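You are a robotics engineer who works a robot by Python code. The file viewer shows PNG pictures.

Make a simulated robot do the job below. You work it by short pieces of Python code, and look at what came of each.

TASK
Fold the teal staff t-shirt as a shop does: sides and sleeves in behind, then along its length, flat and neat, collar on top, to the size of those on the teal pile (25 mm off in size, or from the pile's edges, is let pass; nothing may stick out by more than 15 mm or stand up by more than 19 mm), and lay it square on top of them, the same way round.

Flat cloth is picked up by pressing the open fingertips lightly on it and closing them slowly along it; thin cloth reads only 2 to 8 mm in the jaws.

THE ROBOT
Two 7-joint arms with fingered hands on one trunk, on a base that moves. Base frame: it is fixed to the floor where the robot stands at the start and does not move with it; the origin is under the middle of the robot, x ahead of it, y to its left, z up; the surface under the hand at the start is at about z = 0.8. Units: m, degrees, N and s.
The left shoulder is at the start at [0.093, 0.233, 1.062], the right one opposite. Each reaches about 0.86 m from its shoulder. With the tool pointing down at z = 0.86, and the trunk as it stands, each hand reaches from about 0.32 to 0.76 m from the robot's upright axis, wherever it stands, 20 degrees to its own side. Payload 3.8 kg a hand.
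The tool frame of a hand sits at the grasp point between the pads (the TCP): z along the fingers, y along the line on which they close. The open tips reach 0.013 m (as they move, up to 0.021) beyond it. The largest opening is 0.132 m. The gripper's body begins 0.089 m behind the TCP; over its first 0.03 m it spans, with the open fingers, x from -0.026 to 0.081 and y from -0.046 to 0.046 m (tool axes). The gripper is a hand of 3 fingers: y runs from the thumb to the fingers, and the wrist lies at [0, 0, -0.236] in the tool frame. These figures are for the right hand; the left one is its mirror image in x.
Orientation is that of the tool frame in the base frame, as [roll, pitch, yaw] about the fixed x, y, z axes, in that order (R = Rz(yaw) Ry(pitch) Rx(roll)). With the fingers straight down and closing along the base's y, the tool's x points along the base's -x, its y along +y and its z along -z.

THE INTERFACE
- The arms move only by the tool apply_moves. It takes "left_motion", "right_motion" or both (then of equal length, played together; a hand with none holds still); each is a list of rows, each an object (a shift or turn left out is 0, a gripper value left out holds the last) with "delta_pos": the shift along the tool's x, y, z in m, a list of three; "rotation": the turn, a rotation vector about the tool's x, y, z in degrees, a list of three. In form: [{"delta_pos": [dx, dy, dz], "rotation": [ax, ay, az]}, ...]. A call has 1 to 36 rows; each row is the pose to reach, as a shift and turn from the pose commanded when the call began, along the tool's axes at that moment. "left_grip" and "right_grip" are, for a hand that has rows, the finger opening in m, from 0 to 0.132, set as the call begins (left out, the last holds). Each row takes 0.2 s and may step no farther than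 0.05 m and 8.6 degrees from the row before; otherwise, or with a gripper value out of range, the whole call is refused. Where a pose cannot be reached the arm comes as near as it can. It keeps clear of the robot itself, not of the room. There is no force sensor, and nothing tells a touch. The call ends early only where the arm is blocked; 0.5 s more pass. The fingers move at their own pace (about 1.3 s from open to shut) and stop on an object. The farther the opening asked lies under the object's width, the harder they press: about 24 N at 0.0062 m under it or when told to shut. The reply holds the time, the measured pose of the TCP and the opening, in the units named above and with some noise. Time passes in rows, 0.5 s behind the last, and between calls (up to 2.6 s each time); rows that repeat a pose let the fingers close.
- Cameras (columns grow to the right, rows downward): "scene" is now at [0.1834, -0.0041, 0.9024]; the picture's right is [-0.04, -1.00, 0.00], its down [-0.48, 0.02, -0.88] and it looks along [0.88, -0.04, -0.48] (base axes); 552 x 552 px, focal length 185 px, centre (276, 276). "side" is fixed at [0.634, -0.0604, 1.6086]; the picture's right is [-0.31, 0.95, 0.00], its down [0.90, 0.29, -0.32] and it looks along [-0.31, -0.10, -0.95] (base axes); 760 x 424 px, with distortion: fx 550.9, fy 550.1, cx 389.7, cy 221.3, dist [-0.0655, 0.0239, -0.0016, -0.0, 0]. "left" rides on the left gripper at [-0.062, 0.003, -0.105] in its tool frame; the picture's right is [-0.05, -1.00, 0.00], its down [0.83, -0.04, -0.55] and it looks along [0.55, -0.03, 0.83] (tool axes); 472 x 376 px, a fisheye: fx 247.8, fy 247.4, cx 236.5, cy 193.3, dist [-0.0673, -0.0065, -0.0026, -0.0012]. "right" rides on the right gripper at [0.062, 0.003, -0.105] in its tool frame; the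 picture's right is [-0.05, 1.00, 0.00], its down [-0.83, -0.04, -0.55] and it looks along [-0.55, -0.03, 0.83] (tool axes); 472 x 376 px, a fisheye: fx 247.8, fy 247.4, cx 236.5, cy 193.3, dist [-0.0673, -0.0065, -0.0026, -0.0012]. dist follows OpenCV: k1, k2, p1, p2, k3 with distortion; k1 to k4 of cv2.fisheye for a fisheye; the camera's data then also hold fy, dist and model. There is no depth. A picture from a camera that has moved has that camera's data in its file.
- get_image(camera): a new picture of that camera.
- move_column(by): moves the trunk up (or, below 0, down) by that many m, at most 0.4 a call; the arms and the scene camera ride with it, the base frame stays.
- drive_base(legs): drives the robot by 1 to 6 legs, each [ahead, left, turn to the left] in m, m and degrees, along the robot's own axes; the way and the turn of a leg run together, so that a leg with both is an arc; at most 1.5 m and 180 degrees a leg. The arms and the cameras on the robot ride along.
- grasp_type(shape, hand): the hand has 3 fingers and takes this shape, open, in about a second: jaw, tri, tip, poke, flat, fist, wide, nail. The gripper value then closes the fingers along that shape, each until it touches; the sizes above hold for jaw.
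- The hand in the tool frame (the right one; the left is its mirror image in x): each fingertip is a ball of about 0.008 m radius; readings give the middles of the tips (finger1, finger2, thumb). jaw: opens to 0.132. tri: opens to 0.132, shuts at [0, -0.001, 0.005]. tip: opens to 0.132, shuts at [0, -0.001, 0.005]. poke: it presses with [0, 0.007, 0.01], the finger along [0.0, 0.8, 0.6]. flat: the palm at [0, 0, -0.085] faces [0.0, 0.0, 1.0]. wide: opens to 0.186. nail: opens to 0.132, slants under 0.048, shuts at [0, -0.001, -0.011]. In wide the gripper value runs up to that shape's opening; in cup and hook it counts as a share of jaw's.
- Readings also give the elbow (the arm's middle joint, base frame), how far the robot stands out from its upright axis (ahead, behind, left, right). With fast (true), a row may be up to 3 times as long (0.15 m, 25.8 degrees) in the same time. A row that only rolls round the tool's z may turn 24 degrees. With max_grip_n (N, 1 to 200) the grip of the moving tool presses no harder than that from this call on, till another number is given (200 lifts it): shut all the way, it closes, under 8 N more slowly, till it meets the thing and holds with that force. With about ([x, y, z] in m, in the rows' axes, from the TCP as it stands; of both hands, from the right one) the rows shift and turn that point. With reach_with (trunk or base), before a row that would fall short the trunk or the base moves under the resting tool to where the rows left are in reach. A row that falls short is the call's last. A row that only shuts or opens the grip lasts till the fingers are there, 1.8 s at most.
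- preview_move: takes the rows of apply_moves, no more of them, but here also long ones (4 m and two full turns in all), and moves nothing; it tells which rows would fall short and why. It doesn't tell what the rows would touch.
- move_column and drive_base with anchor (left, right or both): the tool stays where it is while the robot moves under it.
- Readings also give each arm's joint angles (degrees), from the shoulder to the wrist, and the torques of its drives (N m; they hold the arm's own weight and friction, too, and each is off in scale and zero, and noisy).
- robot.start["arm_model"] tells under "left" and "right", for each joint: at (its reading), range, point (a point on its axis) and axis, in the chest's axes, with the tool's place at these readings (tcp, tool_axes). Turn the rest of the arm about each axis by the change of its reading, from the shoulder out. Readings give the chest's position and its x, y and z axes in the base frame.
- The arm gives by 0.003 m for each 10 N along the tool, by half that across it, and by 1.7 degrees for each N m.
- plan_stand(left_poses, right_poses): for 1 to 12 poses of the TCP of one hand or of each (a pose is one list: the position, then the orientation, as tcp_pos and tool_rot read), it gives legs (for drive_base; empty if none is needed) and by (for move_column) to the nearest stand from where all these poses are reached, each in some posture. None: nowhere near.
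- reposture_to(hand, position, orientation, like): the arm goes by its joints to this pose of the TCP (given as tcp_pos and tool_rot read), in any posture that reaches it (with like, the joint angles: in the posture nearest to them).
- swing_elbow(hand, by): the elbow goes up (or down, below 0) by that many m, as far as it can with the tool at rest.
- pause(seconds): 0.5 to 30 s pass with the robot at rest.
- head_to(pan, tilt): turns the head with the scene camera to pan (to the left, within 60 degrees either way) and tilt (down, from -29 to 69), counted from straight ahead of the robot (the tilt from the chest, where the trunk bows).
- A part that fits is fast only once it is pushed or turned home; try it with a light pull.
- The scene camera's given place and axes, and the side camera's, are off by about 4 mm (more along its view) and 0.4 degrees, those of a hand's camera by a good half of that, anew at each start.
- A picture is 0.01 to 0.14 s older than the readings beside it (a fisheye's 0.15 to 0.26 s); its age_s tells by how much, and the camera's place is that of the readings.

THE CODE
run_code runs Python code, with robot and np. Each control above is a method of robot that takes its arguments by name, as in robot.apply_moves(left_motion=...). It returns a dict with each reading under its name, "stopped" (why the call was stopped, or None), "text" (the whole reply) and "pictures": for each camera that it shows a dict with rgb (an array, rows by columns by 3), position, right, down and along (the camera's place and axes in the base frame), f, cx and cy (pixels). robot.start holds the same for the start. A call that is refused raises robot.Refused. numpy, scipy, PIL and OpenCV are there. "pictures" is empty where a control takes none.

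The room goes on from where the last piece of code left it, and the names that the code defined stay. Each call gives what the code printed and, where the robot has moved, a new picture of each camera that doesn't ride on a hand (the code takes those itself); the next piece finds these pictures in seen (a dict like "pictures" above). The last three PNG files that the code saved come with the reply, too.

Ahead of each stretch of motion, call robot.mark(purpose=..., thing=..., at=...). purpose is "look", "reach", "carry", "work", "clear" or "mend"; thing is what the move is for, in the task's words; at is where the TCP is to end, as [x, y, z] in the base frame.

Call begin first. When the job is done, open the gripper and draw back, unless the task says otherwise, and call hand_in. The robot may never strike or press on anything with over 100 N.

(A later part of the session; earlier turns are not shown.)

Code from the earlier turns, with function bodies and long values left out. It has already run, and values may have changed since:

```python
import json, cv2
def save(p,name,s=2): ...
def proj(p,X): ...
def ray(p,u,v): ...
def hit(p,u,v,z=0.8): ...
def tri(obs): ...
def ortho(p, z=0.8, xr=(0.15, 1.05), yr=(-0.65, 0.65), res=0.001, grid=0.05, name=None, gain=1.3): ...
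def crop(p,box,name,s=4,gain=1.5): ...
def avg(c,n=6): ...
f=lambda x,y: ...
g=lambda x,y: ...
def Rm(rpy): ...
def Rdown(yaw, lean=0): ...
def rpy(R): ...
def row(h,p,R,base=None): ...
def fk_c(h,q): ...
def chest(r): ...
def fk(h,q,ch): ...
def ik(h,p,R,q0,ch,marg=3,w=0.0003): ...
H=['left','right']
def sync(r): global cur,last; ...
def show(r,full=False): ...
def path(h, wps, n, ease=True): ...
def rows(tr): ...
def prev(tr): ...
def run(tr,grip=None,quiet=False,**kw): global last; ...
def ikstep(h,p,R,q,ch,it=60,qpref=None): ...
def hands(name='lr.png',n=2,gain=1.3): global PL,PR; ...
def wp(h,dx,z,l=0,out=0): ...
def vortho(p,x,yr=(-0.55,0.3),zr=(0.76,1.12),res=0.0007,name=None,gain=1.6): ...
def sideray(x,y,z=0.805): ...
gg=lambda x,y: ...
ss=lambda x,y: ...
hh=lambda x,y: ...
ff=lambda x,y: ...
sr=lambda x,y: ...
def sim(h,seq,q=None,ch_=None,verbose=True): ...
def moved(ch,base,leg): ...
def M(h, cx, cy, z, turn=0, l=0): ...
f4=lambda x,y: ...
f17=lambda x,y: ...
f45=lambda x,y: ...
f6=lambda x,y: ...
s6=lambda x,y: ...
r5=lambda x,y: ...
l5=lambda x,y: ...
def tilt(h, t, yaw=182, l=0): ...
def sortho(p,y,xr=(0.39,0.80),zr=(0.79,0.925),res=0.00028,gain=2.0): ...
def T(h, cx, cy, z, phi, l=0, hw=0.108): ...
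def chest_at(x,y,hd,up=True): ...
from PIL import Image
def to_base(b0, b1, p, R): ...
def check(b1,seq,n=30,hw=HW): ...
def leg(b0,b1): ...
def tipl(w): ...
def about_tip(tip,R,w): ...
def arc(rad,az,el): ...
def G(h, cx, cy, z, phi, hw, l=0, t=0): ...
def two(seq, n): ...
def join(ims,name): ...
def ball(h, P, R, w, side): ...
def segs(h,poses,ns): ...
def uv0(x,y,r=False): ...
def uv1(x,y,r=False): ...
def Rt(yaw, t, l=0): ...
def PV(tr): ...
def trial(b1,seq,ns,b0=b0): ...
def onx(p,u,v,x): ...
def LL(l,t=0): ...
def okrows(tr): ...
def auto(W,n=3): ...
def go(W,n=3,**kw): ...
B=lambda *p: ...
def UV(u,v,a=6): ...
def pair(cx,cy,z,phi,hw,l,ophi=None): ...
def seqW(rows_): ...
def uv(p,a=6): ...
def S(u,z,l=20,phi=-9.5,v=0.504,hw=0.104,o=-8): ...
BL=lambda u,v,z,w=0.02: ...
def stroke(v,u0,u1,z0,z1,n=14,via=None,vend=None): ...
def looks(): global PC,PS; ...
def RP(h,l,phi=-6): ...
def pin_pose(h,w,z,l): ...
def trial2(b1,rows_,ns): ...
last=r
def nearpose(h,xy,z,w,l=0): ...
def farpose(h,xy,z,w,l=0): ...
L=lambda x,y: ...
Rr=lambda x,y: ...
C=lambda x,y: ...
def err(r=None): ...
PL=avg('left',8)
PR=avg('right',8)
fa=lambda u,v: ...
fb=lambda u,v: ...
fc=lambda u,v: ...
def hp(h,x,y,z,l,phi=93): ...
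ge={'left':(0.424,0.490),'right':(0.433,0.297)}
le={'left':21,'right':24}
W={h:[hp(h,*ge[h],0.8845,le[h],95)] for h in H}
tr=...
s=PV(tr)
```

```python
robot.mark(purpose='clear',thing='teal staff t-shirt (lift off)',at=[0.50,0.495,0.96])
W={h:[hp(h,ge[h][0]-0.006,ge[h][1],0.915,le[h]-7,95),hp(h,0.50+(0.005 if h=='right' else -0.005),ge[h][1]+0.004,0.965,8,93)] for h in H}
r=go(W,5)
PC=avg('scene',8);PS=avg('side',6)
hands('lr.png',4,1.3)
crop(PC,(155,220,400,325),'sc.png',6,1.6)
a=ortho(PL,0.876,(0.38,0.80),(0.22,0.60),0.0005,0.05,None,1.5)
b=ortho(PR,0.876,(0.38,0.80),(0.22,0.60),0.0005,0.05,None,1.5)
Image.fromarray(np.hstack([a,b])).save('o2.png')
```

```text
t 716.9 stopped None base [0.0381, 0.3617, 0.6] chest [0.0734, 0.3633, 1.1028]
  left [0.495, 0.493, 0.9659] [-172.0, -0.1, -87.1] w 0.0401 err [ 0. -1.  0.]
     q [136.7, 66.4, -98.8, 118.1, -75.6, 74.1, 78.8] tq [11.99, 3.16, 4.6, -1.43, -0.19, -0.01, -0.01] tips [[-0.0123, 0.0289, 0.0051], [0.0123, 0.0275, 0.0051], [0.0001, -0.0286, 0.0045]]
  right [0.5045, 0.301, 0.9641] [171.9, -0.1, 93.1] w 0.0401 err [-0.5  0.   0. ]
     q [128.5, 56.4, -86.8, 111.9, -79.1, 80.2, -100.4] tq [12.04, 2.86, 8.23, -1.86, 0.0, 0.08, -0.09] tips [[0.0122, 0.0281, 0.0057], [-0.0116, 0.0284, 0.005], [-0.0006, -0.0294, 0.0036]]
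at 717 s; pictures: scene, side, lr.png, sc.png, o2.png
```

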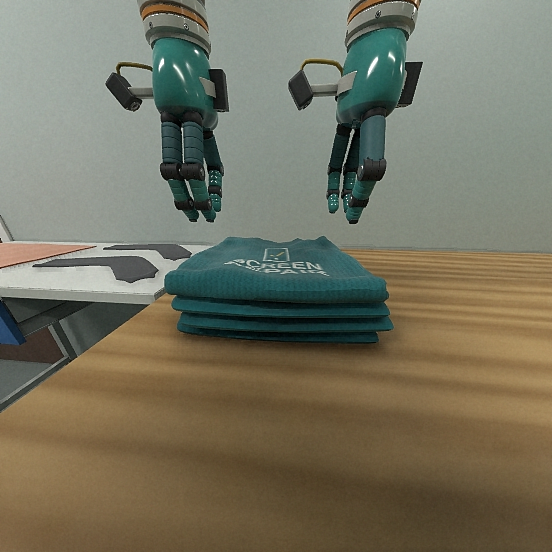

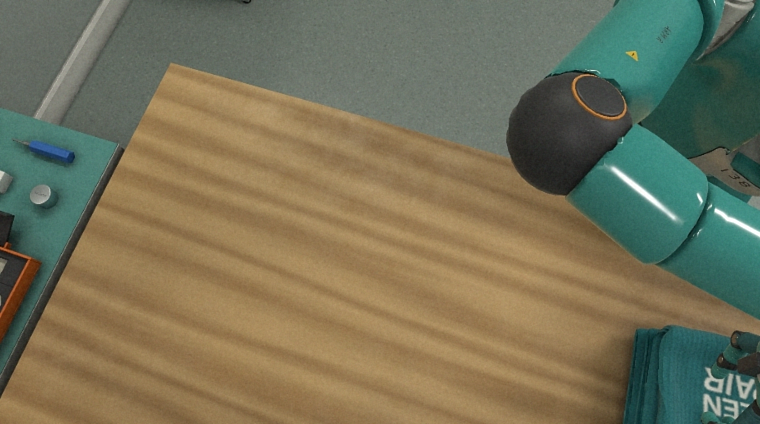

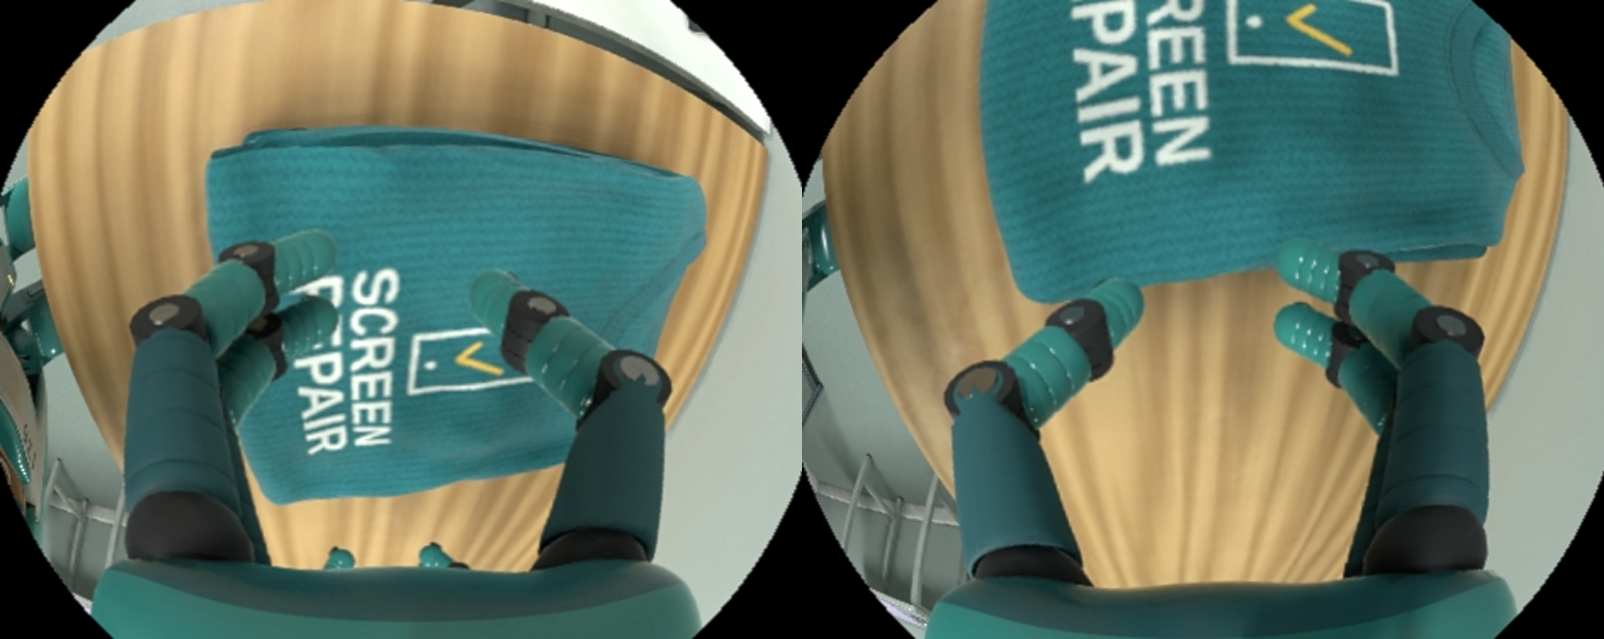

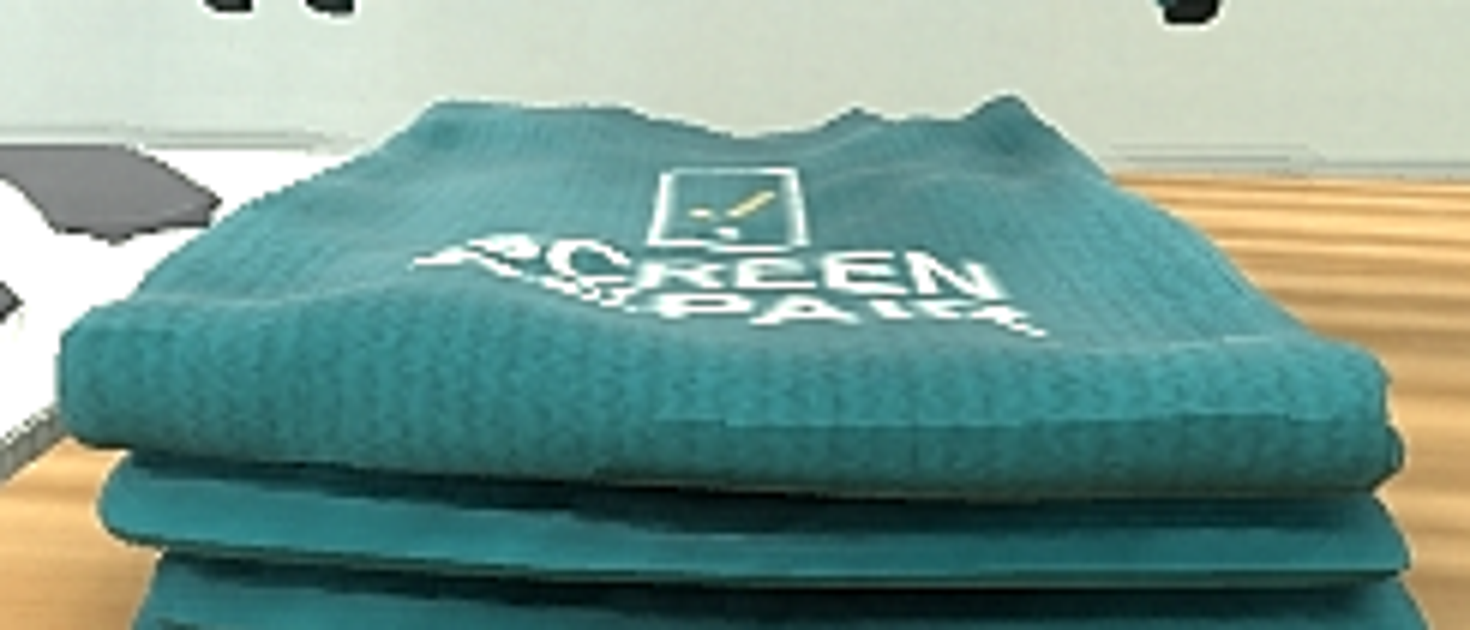

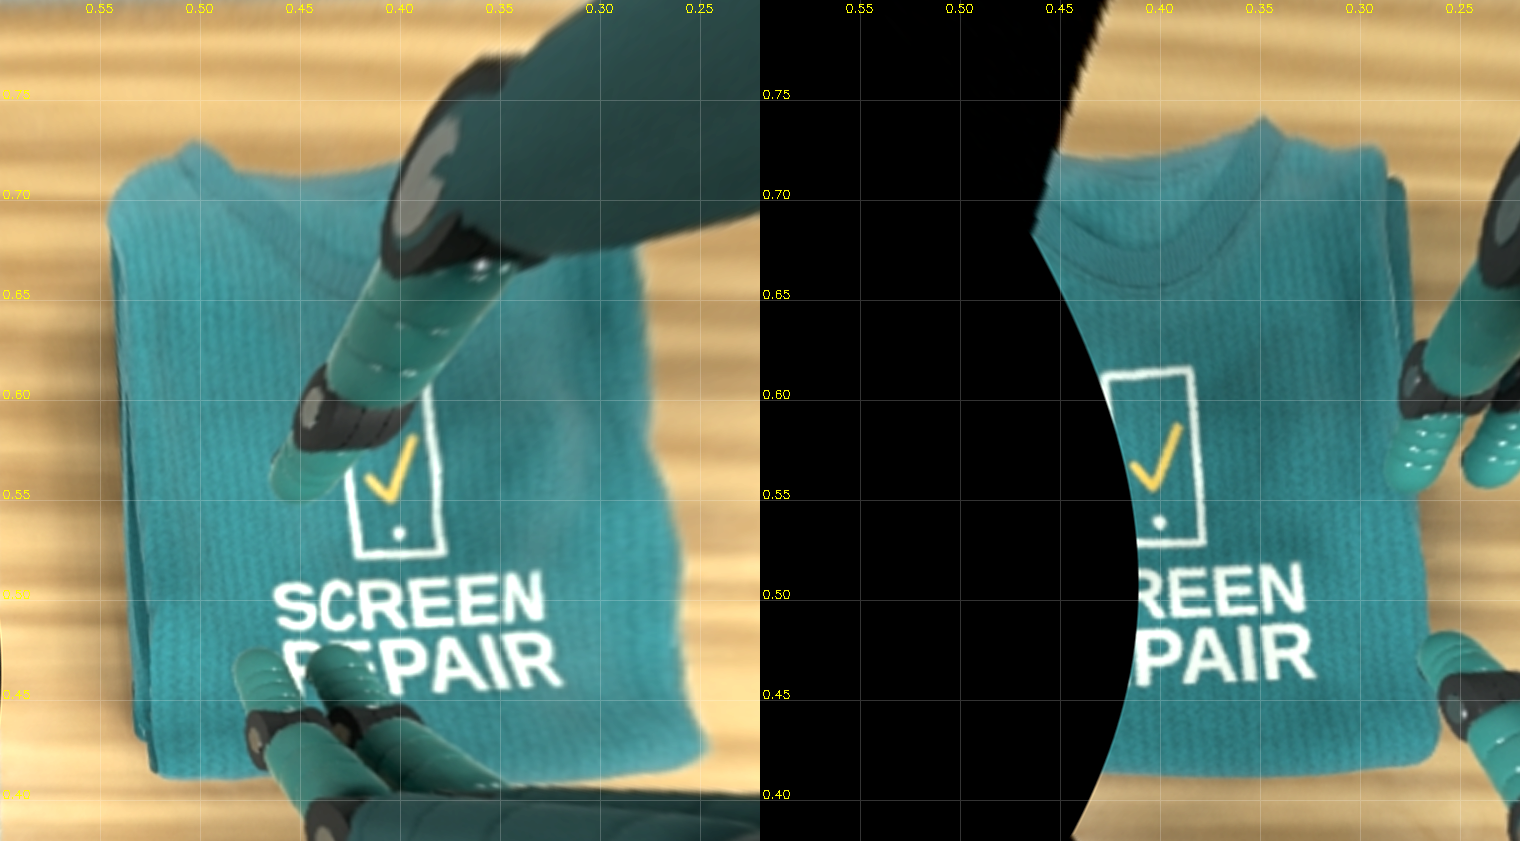

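```python
PL=avg('left',10);PR=avg('right',10);PC=avg('scene',10);PS=avg('side',10)
for p in (PL,PR,PC,PS): print(np.round(p['position'],3))
fc=lambda u,v:(PC,155+u/6-0.42,220+v/6-0.42)
for u,v in [(440,100),(610,106),(750,135),(855,110),(1010,97)]:
    print((u,v),[np.round(onx(*fc(u,v),x),3) for x in (0.68,0.70,0.72,0.74)])
for u,v in [(110,303),(380,290),(700,335),(1100,345),(1290,335)]:
    print((u,v),[np.round(onx(*fc(u,v),x),3) for x in (0.42,0.43,0.44,0.45)])
from scipy.ndimage import gaussian_filter
def warp(p,X):
    u,v=proj(p,X); g=p['rgb'].astype(np.float32)[...,1]
    return cv2.remap(g,u.astype(np.float32),v.astype(np.float32),cv2.INTER_CUBIC)
def sweep(p1,p2,xr,yr,zs,res=0.001,win=9):
    xs=np.arange(xr[1],xr[0],-res); ys=np.arange(yr[1],yr[0],-res)
    XX,YY=np.meshgrid(xs,ys,indexing='ij'); sc=[]
    for z in zs:
        X=np.stack([XX,YY,np.full_like(XX,z)],-1)
        a=np.log(warp(p1,X).clip(5));b=np.log(warp(p2,X).clip(5))
        a=gaussian_filter(a,1.0)-gaussian_filter(a,5);b=gaussian_filter(b,1.0)-gaussian_filter(b,5)
        a=np.clip(a,-0.06,0.06);b=np.clip(b,-0.06,0.06)
        sc.append(gaussian_filter(a*b,win)/np.sqrt(gaussian_filter(a*a,win)*gaussian_filter(b*b,win)+1e-12))
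    sc=np.array(sc); return xs,ys,np.array(zs)[sc.argmax(0)],sc.max(0)
xs,ys,Zm,Sm=sweep(PL,PR,(0.39,0.78),(0.24,0.56),np.arange(0.86,0.905,0.001))
im=cv2.applyColorMap(((Zm-0.86)/0.045*255).astype(np.uint8),cv2.COLORMAP_JET)[...,::-1].copy()
im[Sm<0.45]=0
Image.fromarray(cv2.resize(im,None,fx=2,fy=2,interpolation=cv2.INTER_NEAREST)).save('z.png')
crop(PS,(610,300,760,424),'s.png',7,1.7)
```

```text
[0.474 0.554 1.068]
[0.489 0.362 1.067]
[0.233 0.373 0.972]
[ 0.634 -0.06   1.609]
(440, 100) [array([0.68 , 0.535, 0.892]), array([0.7  , 0.542, 0.888]), array([0.72 , 0.549, 0.885]), array([0.74 , 0.557, 0.881])]
(610, 106) [array([0.68 , 0.464, 0.89 ]), array([0.7  , 0.468, 0.887]), array([0.72 , 0.472, 0.883]), array([0.74 , 0.476, 0.88 ])]
(750, 135) [array([0.68 , 0.407, 0.88 ]), array([0.7  , 0.408, 0.876]), array([0.72 , 0.41 , 0.871]), array([0.74 , 0.411, 0.867])]
(855, 110) [array([0.68 , 0.365, 0.891]), array([0.7  , 0.365, 0.887]), array([0.72 , 0.364, 0.883]), array([0.74 , 0.364, 0.88 ])]
(1010, 97) [array([0.68 , 0.305, 0.897]), array([0.7  , 0.302, 0.893]), array([0.72 , 0.299, 0.89 ]), array([0.74 , 0.296, 0.887])]
(110, 303) [array([0.42 , 0.509, 0.899]), array([0.43 , 0.517, 0.895]), array([0.44 , 0.524, 0.891]), array([0.45 , 0.531, 0.887])]
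(380, 290) [array([0.42 , 0.456, 0.903]), array([0.43 , 0.46 , 0.899]), array([0.44 , 0.465, 0.896]), array([0.45 , 0.469, 0.892])]
(700, 335) [array([0.42 , 0.396, 0.896]), array([0.43 , 0.397, 0.892]), array([0.44 , 0.399, 0.888]), array([0.45 , 0.4  , 0.884])]
(1100, 345) [array([0.42 , 0.325, 0.897]), array([0.43 , 0.322, 0.893]), array([0.44 , 0.32 , 0.889]), array([0.45 , 0.317, 0.885])]
(1290, 335) [array([0.42 , 0.293, 0.9  ]), array([0.43 , 0.289, 0.897]), array([0.44 , 0.285, 0.893]), array([0.45 , 0.28 , 0.889])]
at 717 s; pictures: z.png, s.png
```

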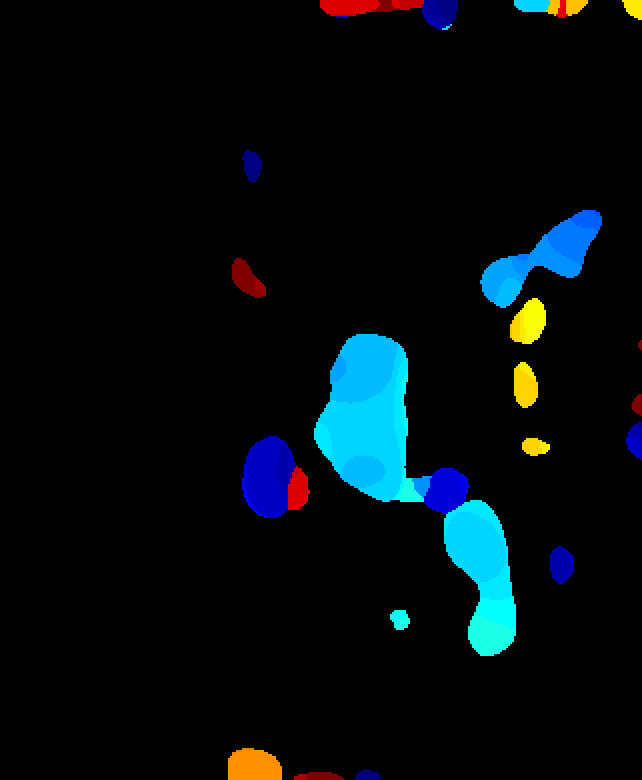

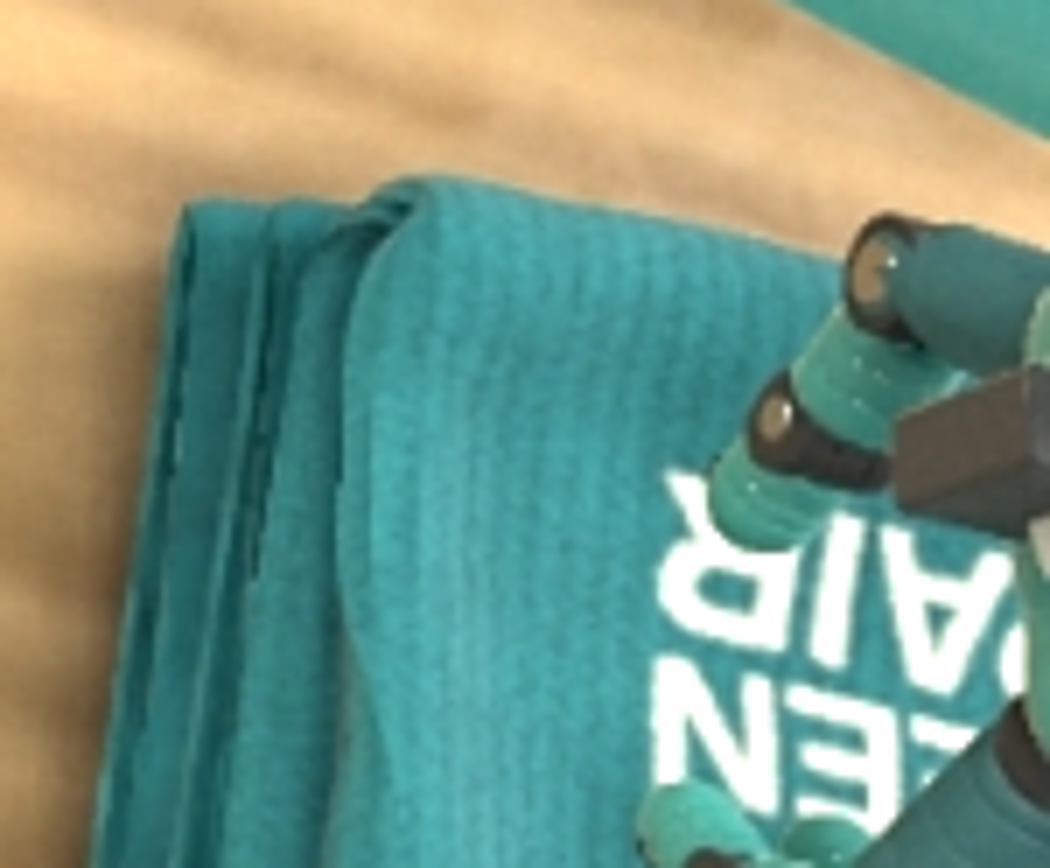

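```python
from scipy.spatial.transform import Rotation as Ro
def tipsW(r,h):
    R=Ro.from_euler('xyz',r[h+'_tool_rot'],degrees=True).as_matrix()
    return [np.array(r[h+'_tcp_pos'])+R@np.array(t) for t in r[h+'_fingertips']]
box=(165,180,385,240);s=6
a=np.clip(PC['rgb'][box[1]:box[3],box[0]:box[2]]*1.5,0,255).astype(np.uint8)
a=cv2.resize(a,None,fx=s,fy=s,interpolation=cv2.INTER_CUBIC)
for h in H:
    for t in tipsW(last,h):
        u,v=proj(PC,t); d=(t-PC['position'])@PC['along']
        cv2.circle(a,(int((u-box[0]+0.5)*s),int((v-box[1]+0.5)*s)),int(0.008*185/d*s),(255,0,0),1)
        print(h,np.round(t,4),round(float(u),1),round(float(v),1))
Image.fromarray(a).save('cal.png')
PL1,PR1,PC1=PL,PR,PC
```

```text
left [0.467 0.504 0.957] 190.0 214.2
left [0.469 0.479 0.957] 209.7 214.0
left [0.524 0.494 0.965] 214.7 205.8
right [0.532 0.315 0.962] 334.2 208.1
right [0.534 0.291 0.963] 350.5 207.6
right [0.476 0.299 0.956] 356.1 215.0
at 717 s; pictures: cal.png
```

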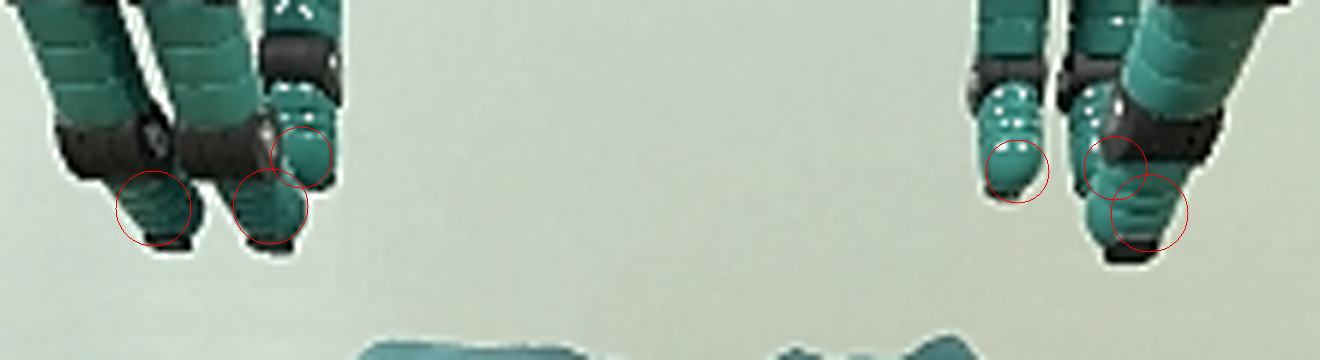

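```python
robot.mark(purpose='reach',thing='teal staff t-shirt (shoulders)',at=[0.675,0.503,0.94])
W={'left':[hp('left',0.675,0.503,0.94,0)],'right':[hp('right',0.685,0.313,0.94,0)]}
r=go(W,5)
PC=avg('scene',8)
hands('lr.png',8,1.4)
a=ortho(PL,0.876,(0.56,0.80),(0.22,0.60),0.0005,0.05,None,1.6)
b=ortho(PR,0.876,(0.56,0.80),(0.22,0.60),0.0005,0.05,None,1.6)
Image.fromarray(np.hstack([a,b])).save('o2.png')
```

```text
t 718.5 stopped None base [0.038, 0.3618, 0.6] chest [0.0729, 0.3633, 1.1029]
  left [0.6747, 0.5027, 0.9414] [179.9, 0.2, -86.8] w 0.0401 err [-0.3 -0.3  0.5]
     q [125.2, 43.7, -98.3, 58.6, -66.6, 84.0, 40.8] tq [18.58, 5.45, 3.44, -1.41, -0.11, 0.08, -0.03] tips [[-0.0123, 0.0289, 0.0051], [0.0123, 0.0275, 0.0051], [0.0001, -0.0286, 0.0045]]
  right [0.6844, 0.313, 0.9392] [-180.0, -0.2, 93.2] w 0.0401 err [-0.6  0.   0.1]
     q [122.5, 30.7, -88.6, 45.5, -73.3, 89.0, -142.5] tq [16.27, 4.85, 5.07, -1.26, -0.06, 0.01, -0.01] tips [[0.0122, 0.0281, 0.0057], [-0.0116, 0.0284, 0.005], [-0.0006, -0.0294, 0.0036]]
at 718 s; pictures: scene, side, lr.png, o2.png
```

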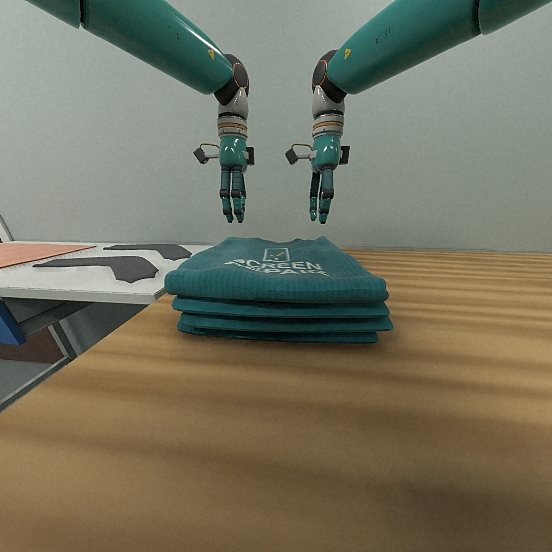

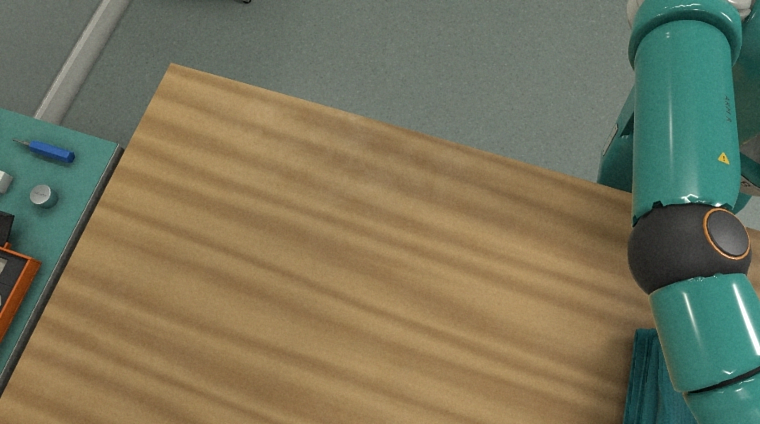

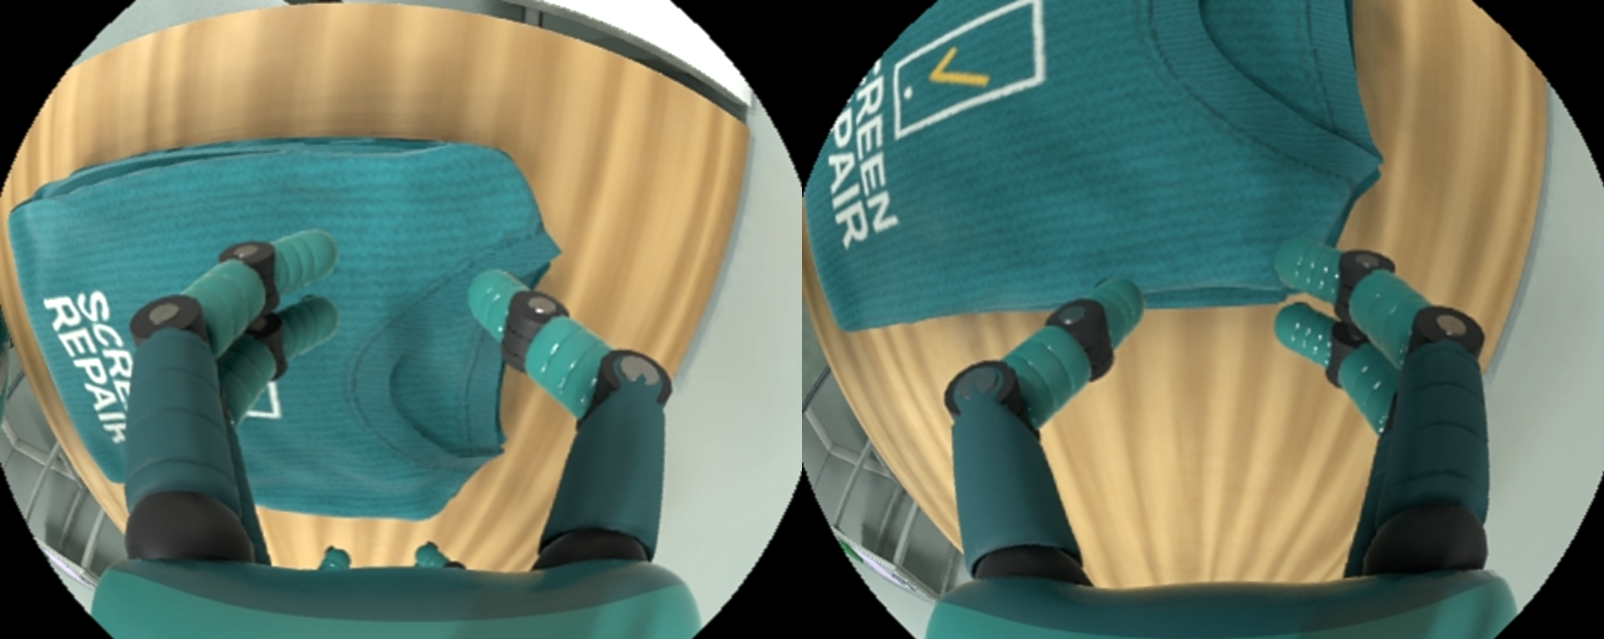

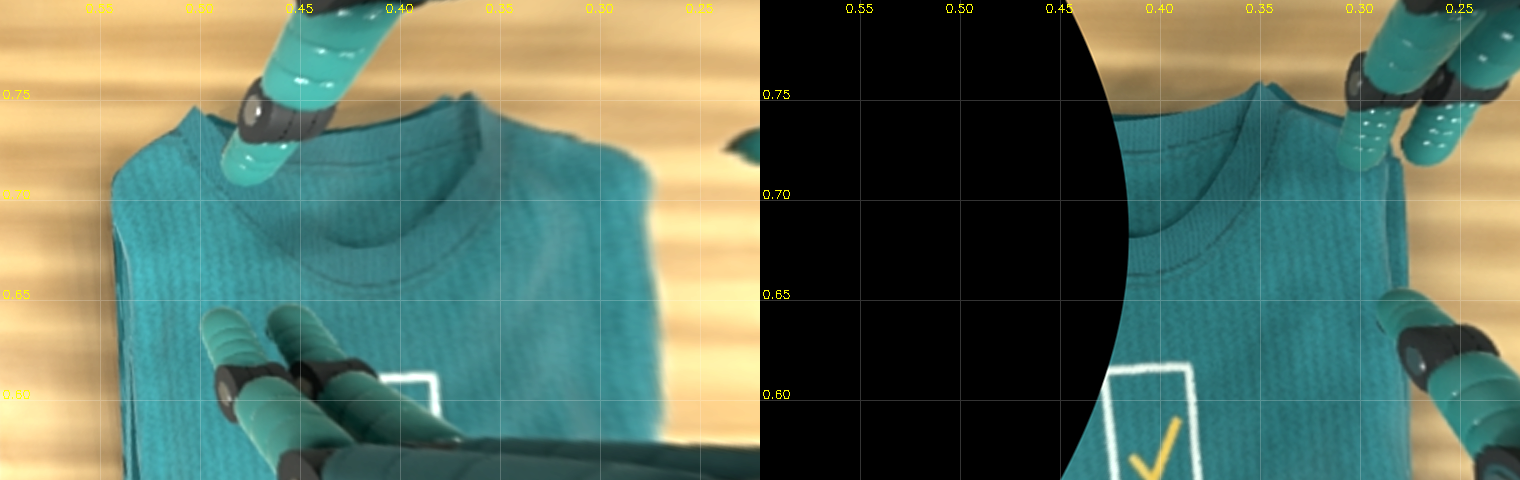

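```python
PL2,PR2,PC2=PL,PR,PC
crop(PL1,(330,80,440,200),'a.png',7,1.7)
crop(PL2,(220,70,350,190),'b.png',7,1.7)
A=np.array(Image.open('a.png'));B=np.array(Image.open('b.png'))
Image.fromarray(np.hstack([A,B])).save('a.png')
crop(PR1,(330,40,440,165),'c.png',7,1.9)
crop(PR2,(230,60,360,185),'d.png',7,1.9)
A=np.array(Image.open('c.png'));B=np.array(Image.open('d.png'))
Image.fromarray(np.hstack([A,B])).save('c.png')
crop(PL2,(190,220,310,320),'d.png',8,1.7)
```

```text
at 718 s; pictures: a.png, c.png, d.png
```

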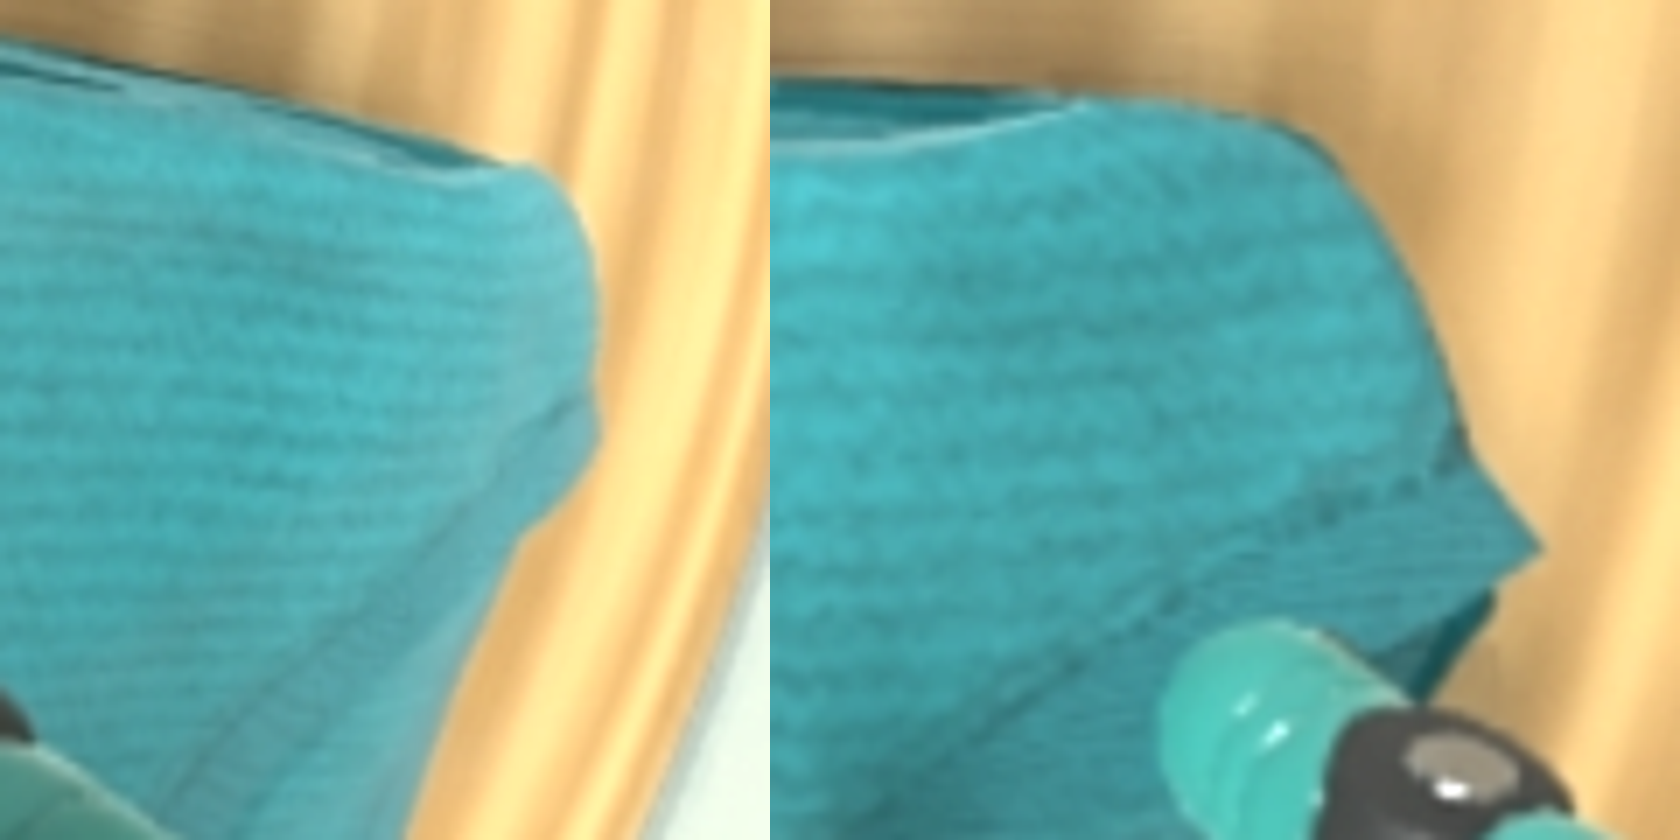

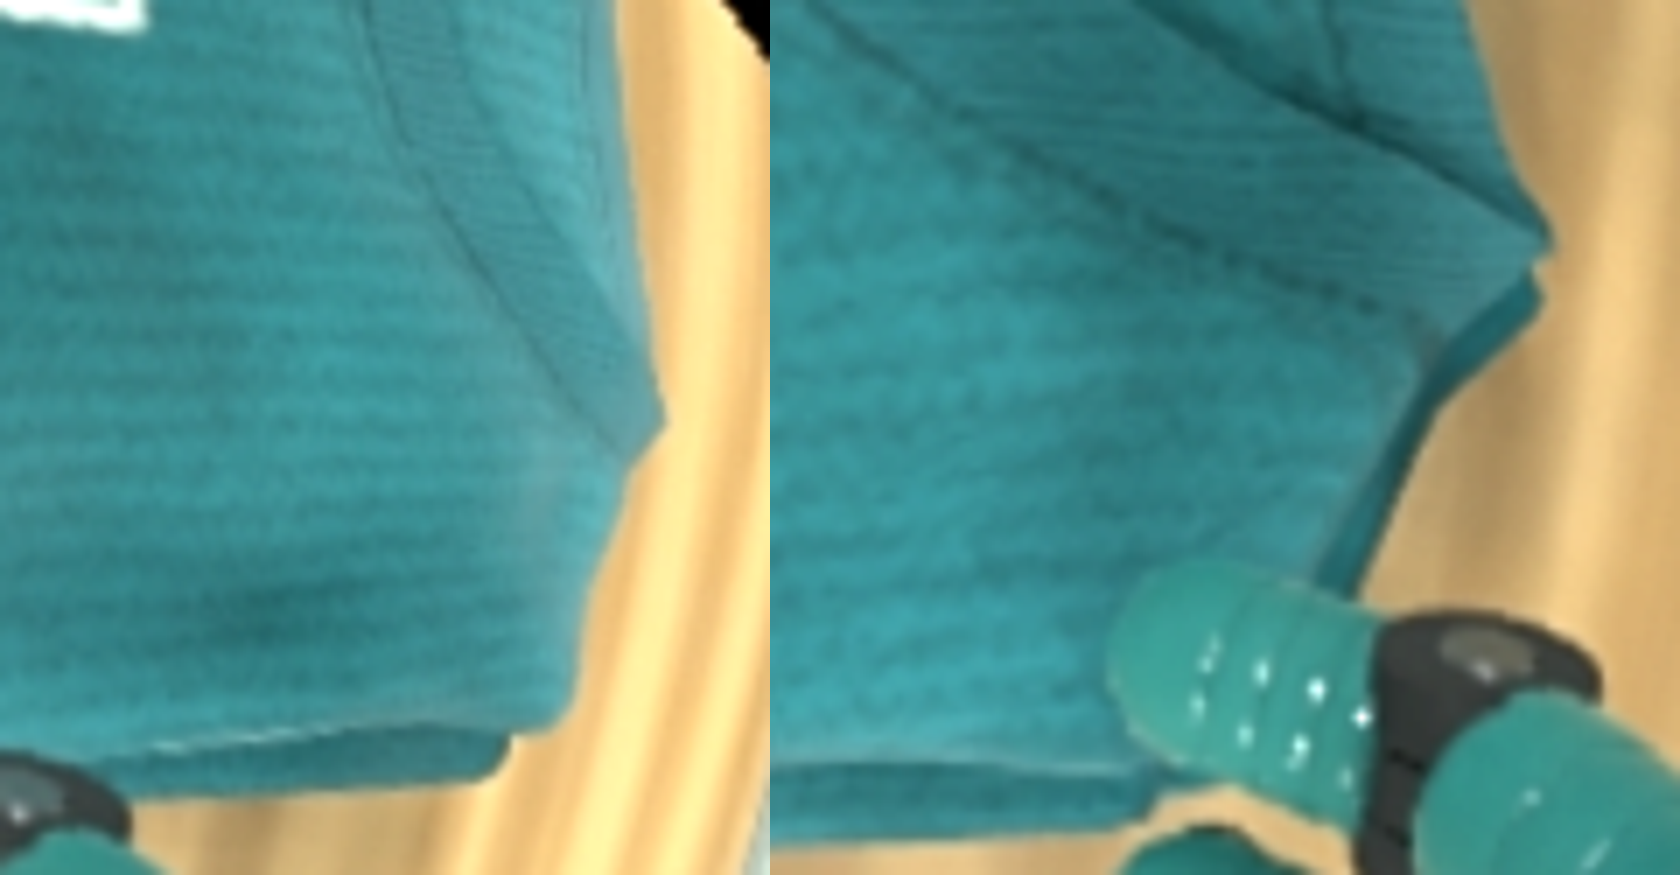

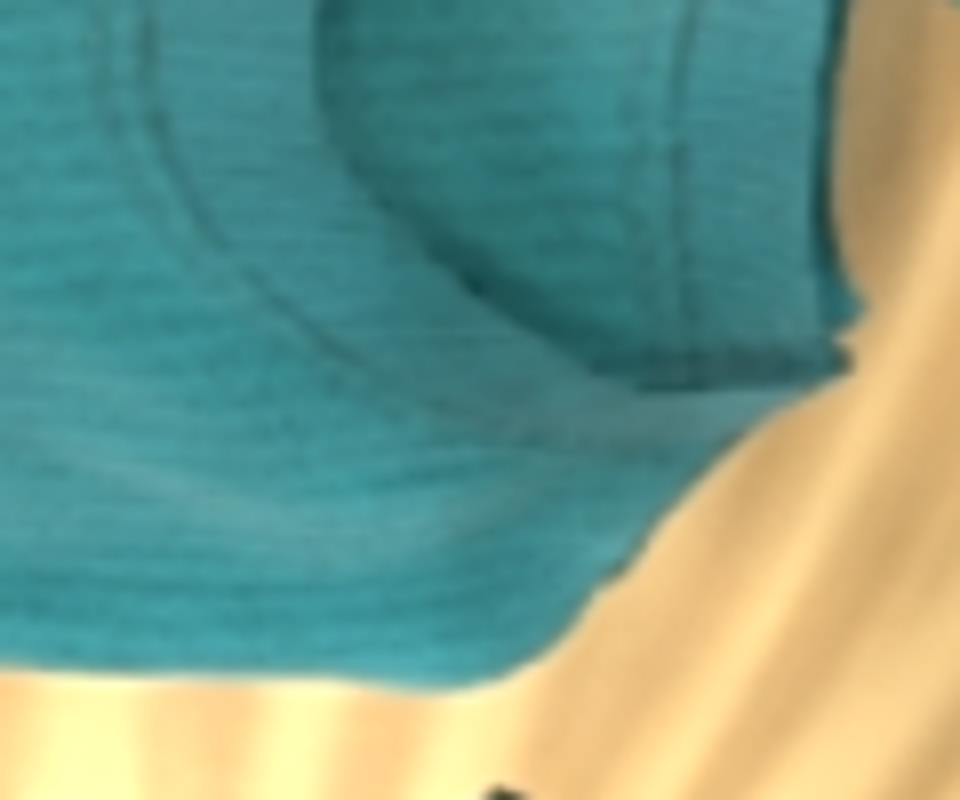

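```python
L1=lambda u,v:(PL1,330+u/7-0.43,80+v/7-0.43)
L2=lambda u,v:(PL2,220+(u-770)/7-0.43,70+v/7-0.43)
R1=lambda u,v:(PR1,330+u/7-0.43,40+v/7-0.43)
R2=lambda u,v:(PR2,230+(u-770)/7-0.43,60+v/7-0.43)
L3=lambda u,v:(PL2,190+u/8-0.44,220+v/8-0.44)
print('L neck',tri([L1(600,445),L2(1545,548)]))
print('L collar seam',tri([L1(590,395),L2(1470,455)]))
print('R neck',tri([R1(665,420),R2(1555,250)]),tri([L3(852,365),R2(1555,250)]))
print('R collar seam',tri([R1(628,465),R2(1440,340)]))
print('pile R neck',tri([L3(868,305),R2(1545,300)]))
def msweep(pairs,xr,yr,zs,res=0.001,win=7):
    xs=np.arange(xr[1],xr[0],-res); ys=np.arange(yr[1],yr[0],-res)
    XX,YY=np.meshgrid(xs,ys,indexing='ij'); sc=[]
    for z in zs:
        X=np.stack([XX,YY,np.full_like(XX,z)],-1); t=0
        for p1,p2 in pairs:
            a=np.log(warp(p1,X).clip(5));b=np.log(warp(p2,X).clip(5))
            a=gaussian_filter(a,0.8)-gaussian_filter(a,4);b=gaussian_filter(b,0.8)-gaussian_filter(b,4)
            a=np.clip(a,-0.03,0.03);b=np.clip(b,-0.03,0.03)
            t=t+gaussian_filter(a*b,win)/np.sqrt(gaussian_filter(a*a,win)*gaussian_filter(b*b,win)+1e-12)
        sc.append(t/len(pairs))
    sc=np.array(sc); return xs,ys,np.array(zs)[sc.argmax(0)],sc.max(0)
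out=[]
for prs in ([(PL1,PL2)],[(PR1,PR2)],[(PL2,PR2)]):
    xs,ys,Zm,Sm=msweep(prs,(0.39,0.78),(0.24,0.56),np.arange(0.86,0.905,0.001))
    im=cv2.applyColorMap(((Zm-0.86)/0.045*255).astype(np.uint8),cv2.COLORMAP_JET)[...,::-1].copy()
    im[Sm<0.4]=0; out.append(im)
bar=cv2.applyColorMap(np.linspace(255,0,len(xs)).astype(np.uint8)[:,None].repeat(15,1),cv2.COLORMAP_JET)[...,::-1]
Image.fromarray(cv2.resize(np.hstack(out+[bar]),None,fx=1.6,fy=1.6,interpolation=cv2.INTER_NEAREST)).save('z.png')
```

```text
L neck (array([0.756, 0.497, 0.857]), [0.0007, 0.0007])
L collar seam (array([0.742, 0.508, 0.861]), [0.0001, 0.0001])
R neck (array([0.769, 0.347, 0.855]), [0.0003, 0.0003]) (array([0.764, 0.347, 0.861]), [0.0022, 0.0022])
R collar seam (array([0.754, 0.335, 0.858]), [0.0009, 0.0009])
pile R neck (array([0.774, 0.337, 0.839]), [0.0021, 0.0021])
at 718 s; pictures: z.png
```

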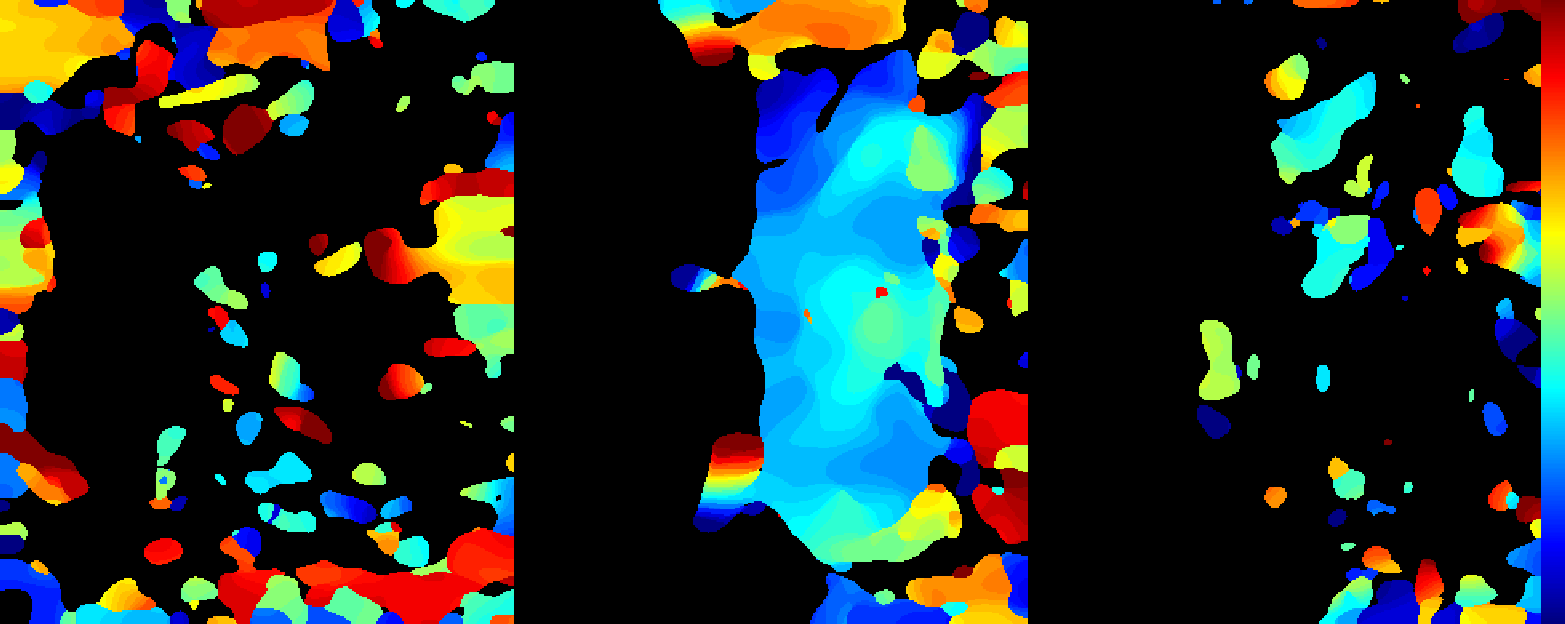

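```python
xs,ys,Zm,Sm=msweep([(PR1,PR2)],(0.39,0.78),(0.24,0.56),np.arange(0.855,0.905,0.0005),win=6)
def table(xs,ys,Zm,Sm,X,Y,th=0.4):
    print('     '+' '.join('%4d'%round(y*1000) for y in Y))
    for x in X:
        i=np.argmin(abs(xs-x))
        print('%.3f'%x,' '.join(('%4d'%round(Zm[i,j]*1000-800) if Sm[i,j]>th else '   .') for j in [np.argmin(abs(ys-y)) for y in Y]))
table(xs,ys,Zm,Sm,np.arange(0.75,0.40,-0.01),np.arange(0.42,0.26,-0.01))
```

```text
420  410  400  390  380  370  360  350  340  330  320  310  300  290  280  270
0.750   74   92   92    .    .    .    .   94    .    .   55   55   89   93   60   84
0.740    .   87   86    .    .    .    .    .   66   67   69   70   87   86    .   84
0.730    .    .   62   62   63   65   65    .   67   67   69   70    .    .    .  105
0.720    .   61   62   63   65   67    .   70   70   69   70   96    .    .    .   59
0.710    .    .   63   66   67   67   71   71   72   74   75   96    .    .   69   63
0.700    .    .   66   67   68    .   72   72   76   77   77   83   80   76   71   62
0.690    .   67   67   67   69   71   72   74   77   77   77   80   82   78   71   60
0.680    .    .    .    .   70   70   72   76   78   77   76   81   82   79   65   56
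0.670    .    .   69   69   70   70   75   76   77   75   75   83   83   82   70   55
0.660    .    .   69   69   70   73   75   75   74   74   74   74   72   73   61   56
0.650    .    .   70   71   72   74   75   74   73   73   73   73   72   61    .   95
0.640    .   73   73   73   73   74   74   73   73   73   73   87   84   84    .   95
0.630    .   73   73   74   74   74   74   73   73   73   72   73   61   81   62   62
0.620    .   73   74   74   74   74   74   75   75   73   73   73   62   88   63    .
0.610   73   73   73   74   75   75   76   77   76   75   75   74   76   87    .    .
0.600   94   73   73   73   75   76   77   77   77   99   77   76   76   92    .    .
0.590    .   72   73   73   95   76   77   77   78   80   79   77   80   80   93   76
0.580  104   72   72   72   74   76   76   77   81   81   80   78   80    .   91   92
0.570    .   72   72   72   82   75   76   79   80   81   80   55   80    .    .    .
0.560    .    .   73   73   75   74   75   77   79   80   79   55   55    .    .    .
0.550    .    .   74   74   73   75   76   77   78   78   58   55   55   58    .    .
0.540    .    .   73   73   73   75   76   78   78   75   74   55   77   55   57    .
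0.530    .    .   73   73   73   75   77   77   76   73   73   74   77   71   57   99
0.520    .    .   73   73   74   75   76   76   75   73   72   73   60   58   57  100
0.510  105    .   73   74   74   75   75   75   74   73   72   72   73   57   55  100
0.500  104  105   74   74   74   74   66   73   73   72   71   72   72   68   55  102
0.490   96   96   74   74   74   73   73   73   72   72   72   71    .    .   55   55
0.480   85   85   75   74   74   74   73   73   73   73   72   72   55    .   55   55
0.470   76   75   75   75   75   75   78   79   75   75   74   90   89   88   58  101
0.460   64   61    .   75   76   78   78   79   78   76   74   88   87   92   91  101
0.450    .    .    .    .   77   78   79   79   78   83   86   87   84   86   89    .
0.440    .    .    .    .    .   79   81   82   82   82   82   83   83    .    .    .
0.430    .    .    .    .    .   79   80   82   82   82   82    .    .    .    .    .
0.420    .    .    .    .    .    .   68    .    .    .    .    .    .   92  105   93
0.410    .    .    .    .    .    .   70   70   70   82    .   91   93   93   93   93
at 718 s; pictures: none, as the robot has not moved
```

```python
PC=avg('scene',16)
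crop(PC,(200,228,350,290),'c.png',10,1.7)
crop(PR2,(40,0,200,160),'a.png',6,1.7)
crop(PR1,(140,0,370,120),'b.png',6,1.7)
```

```text
at 718 s; pictures: c.png, a.png, b.png
```

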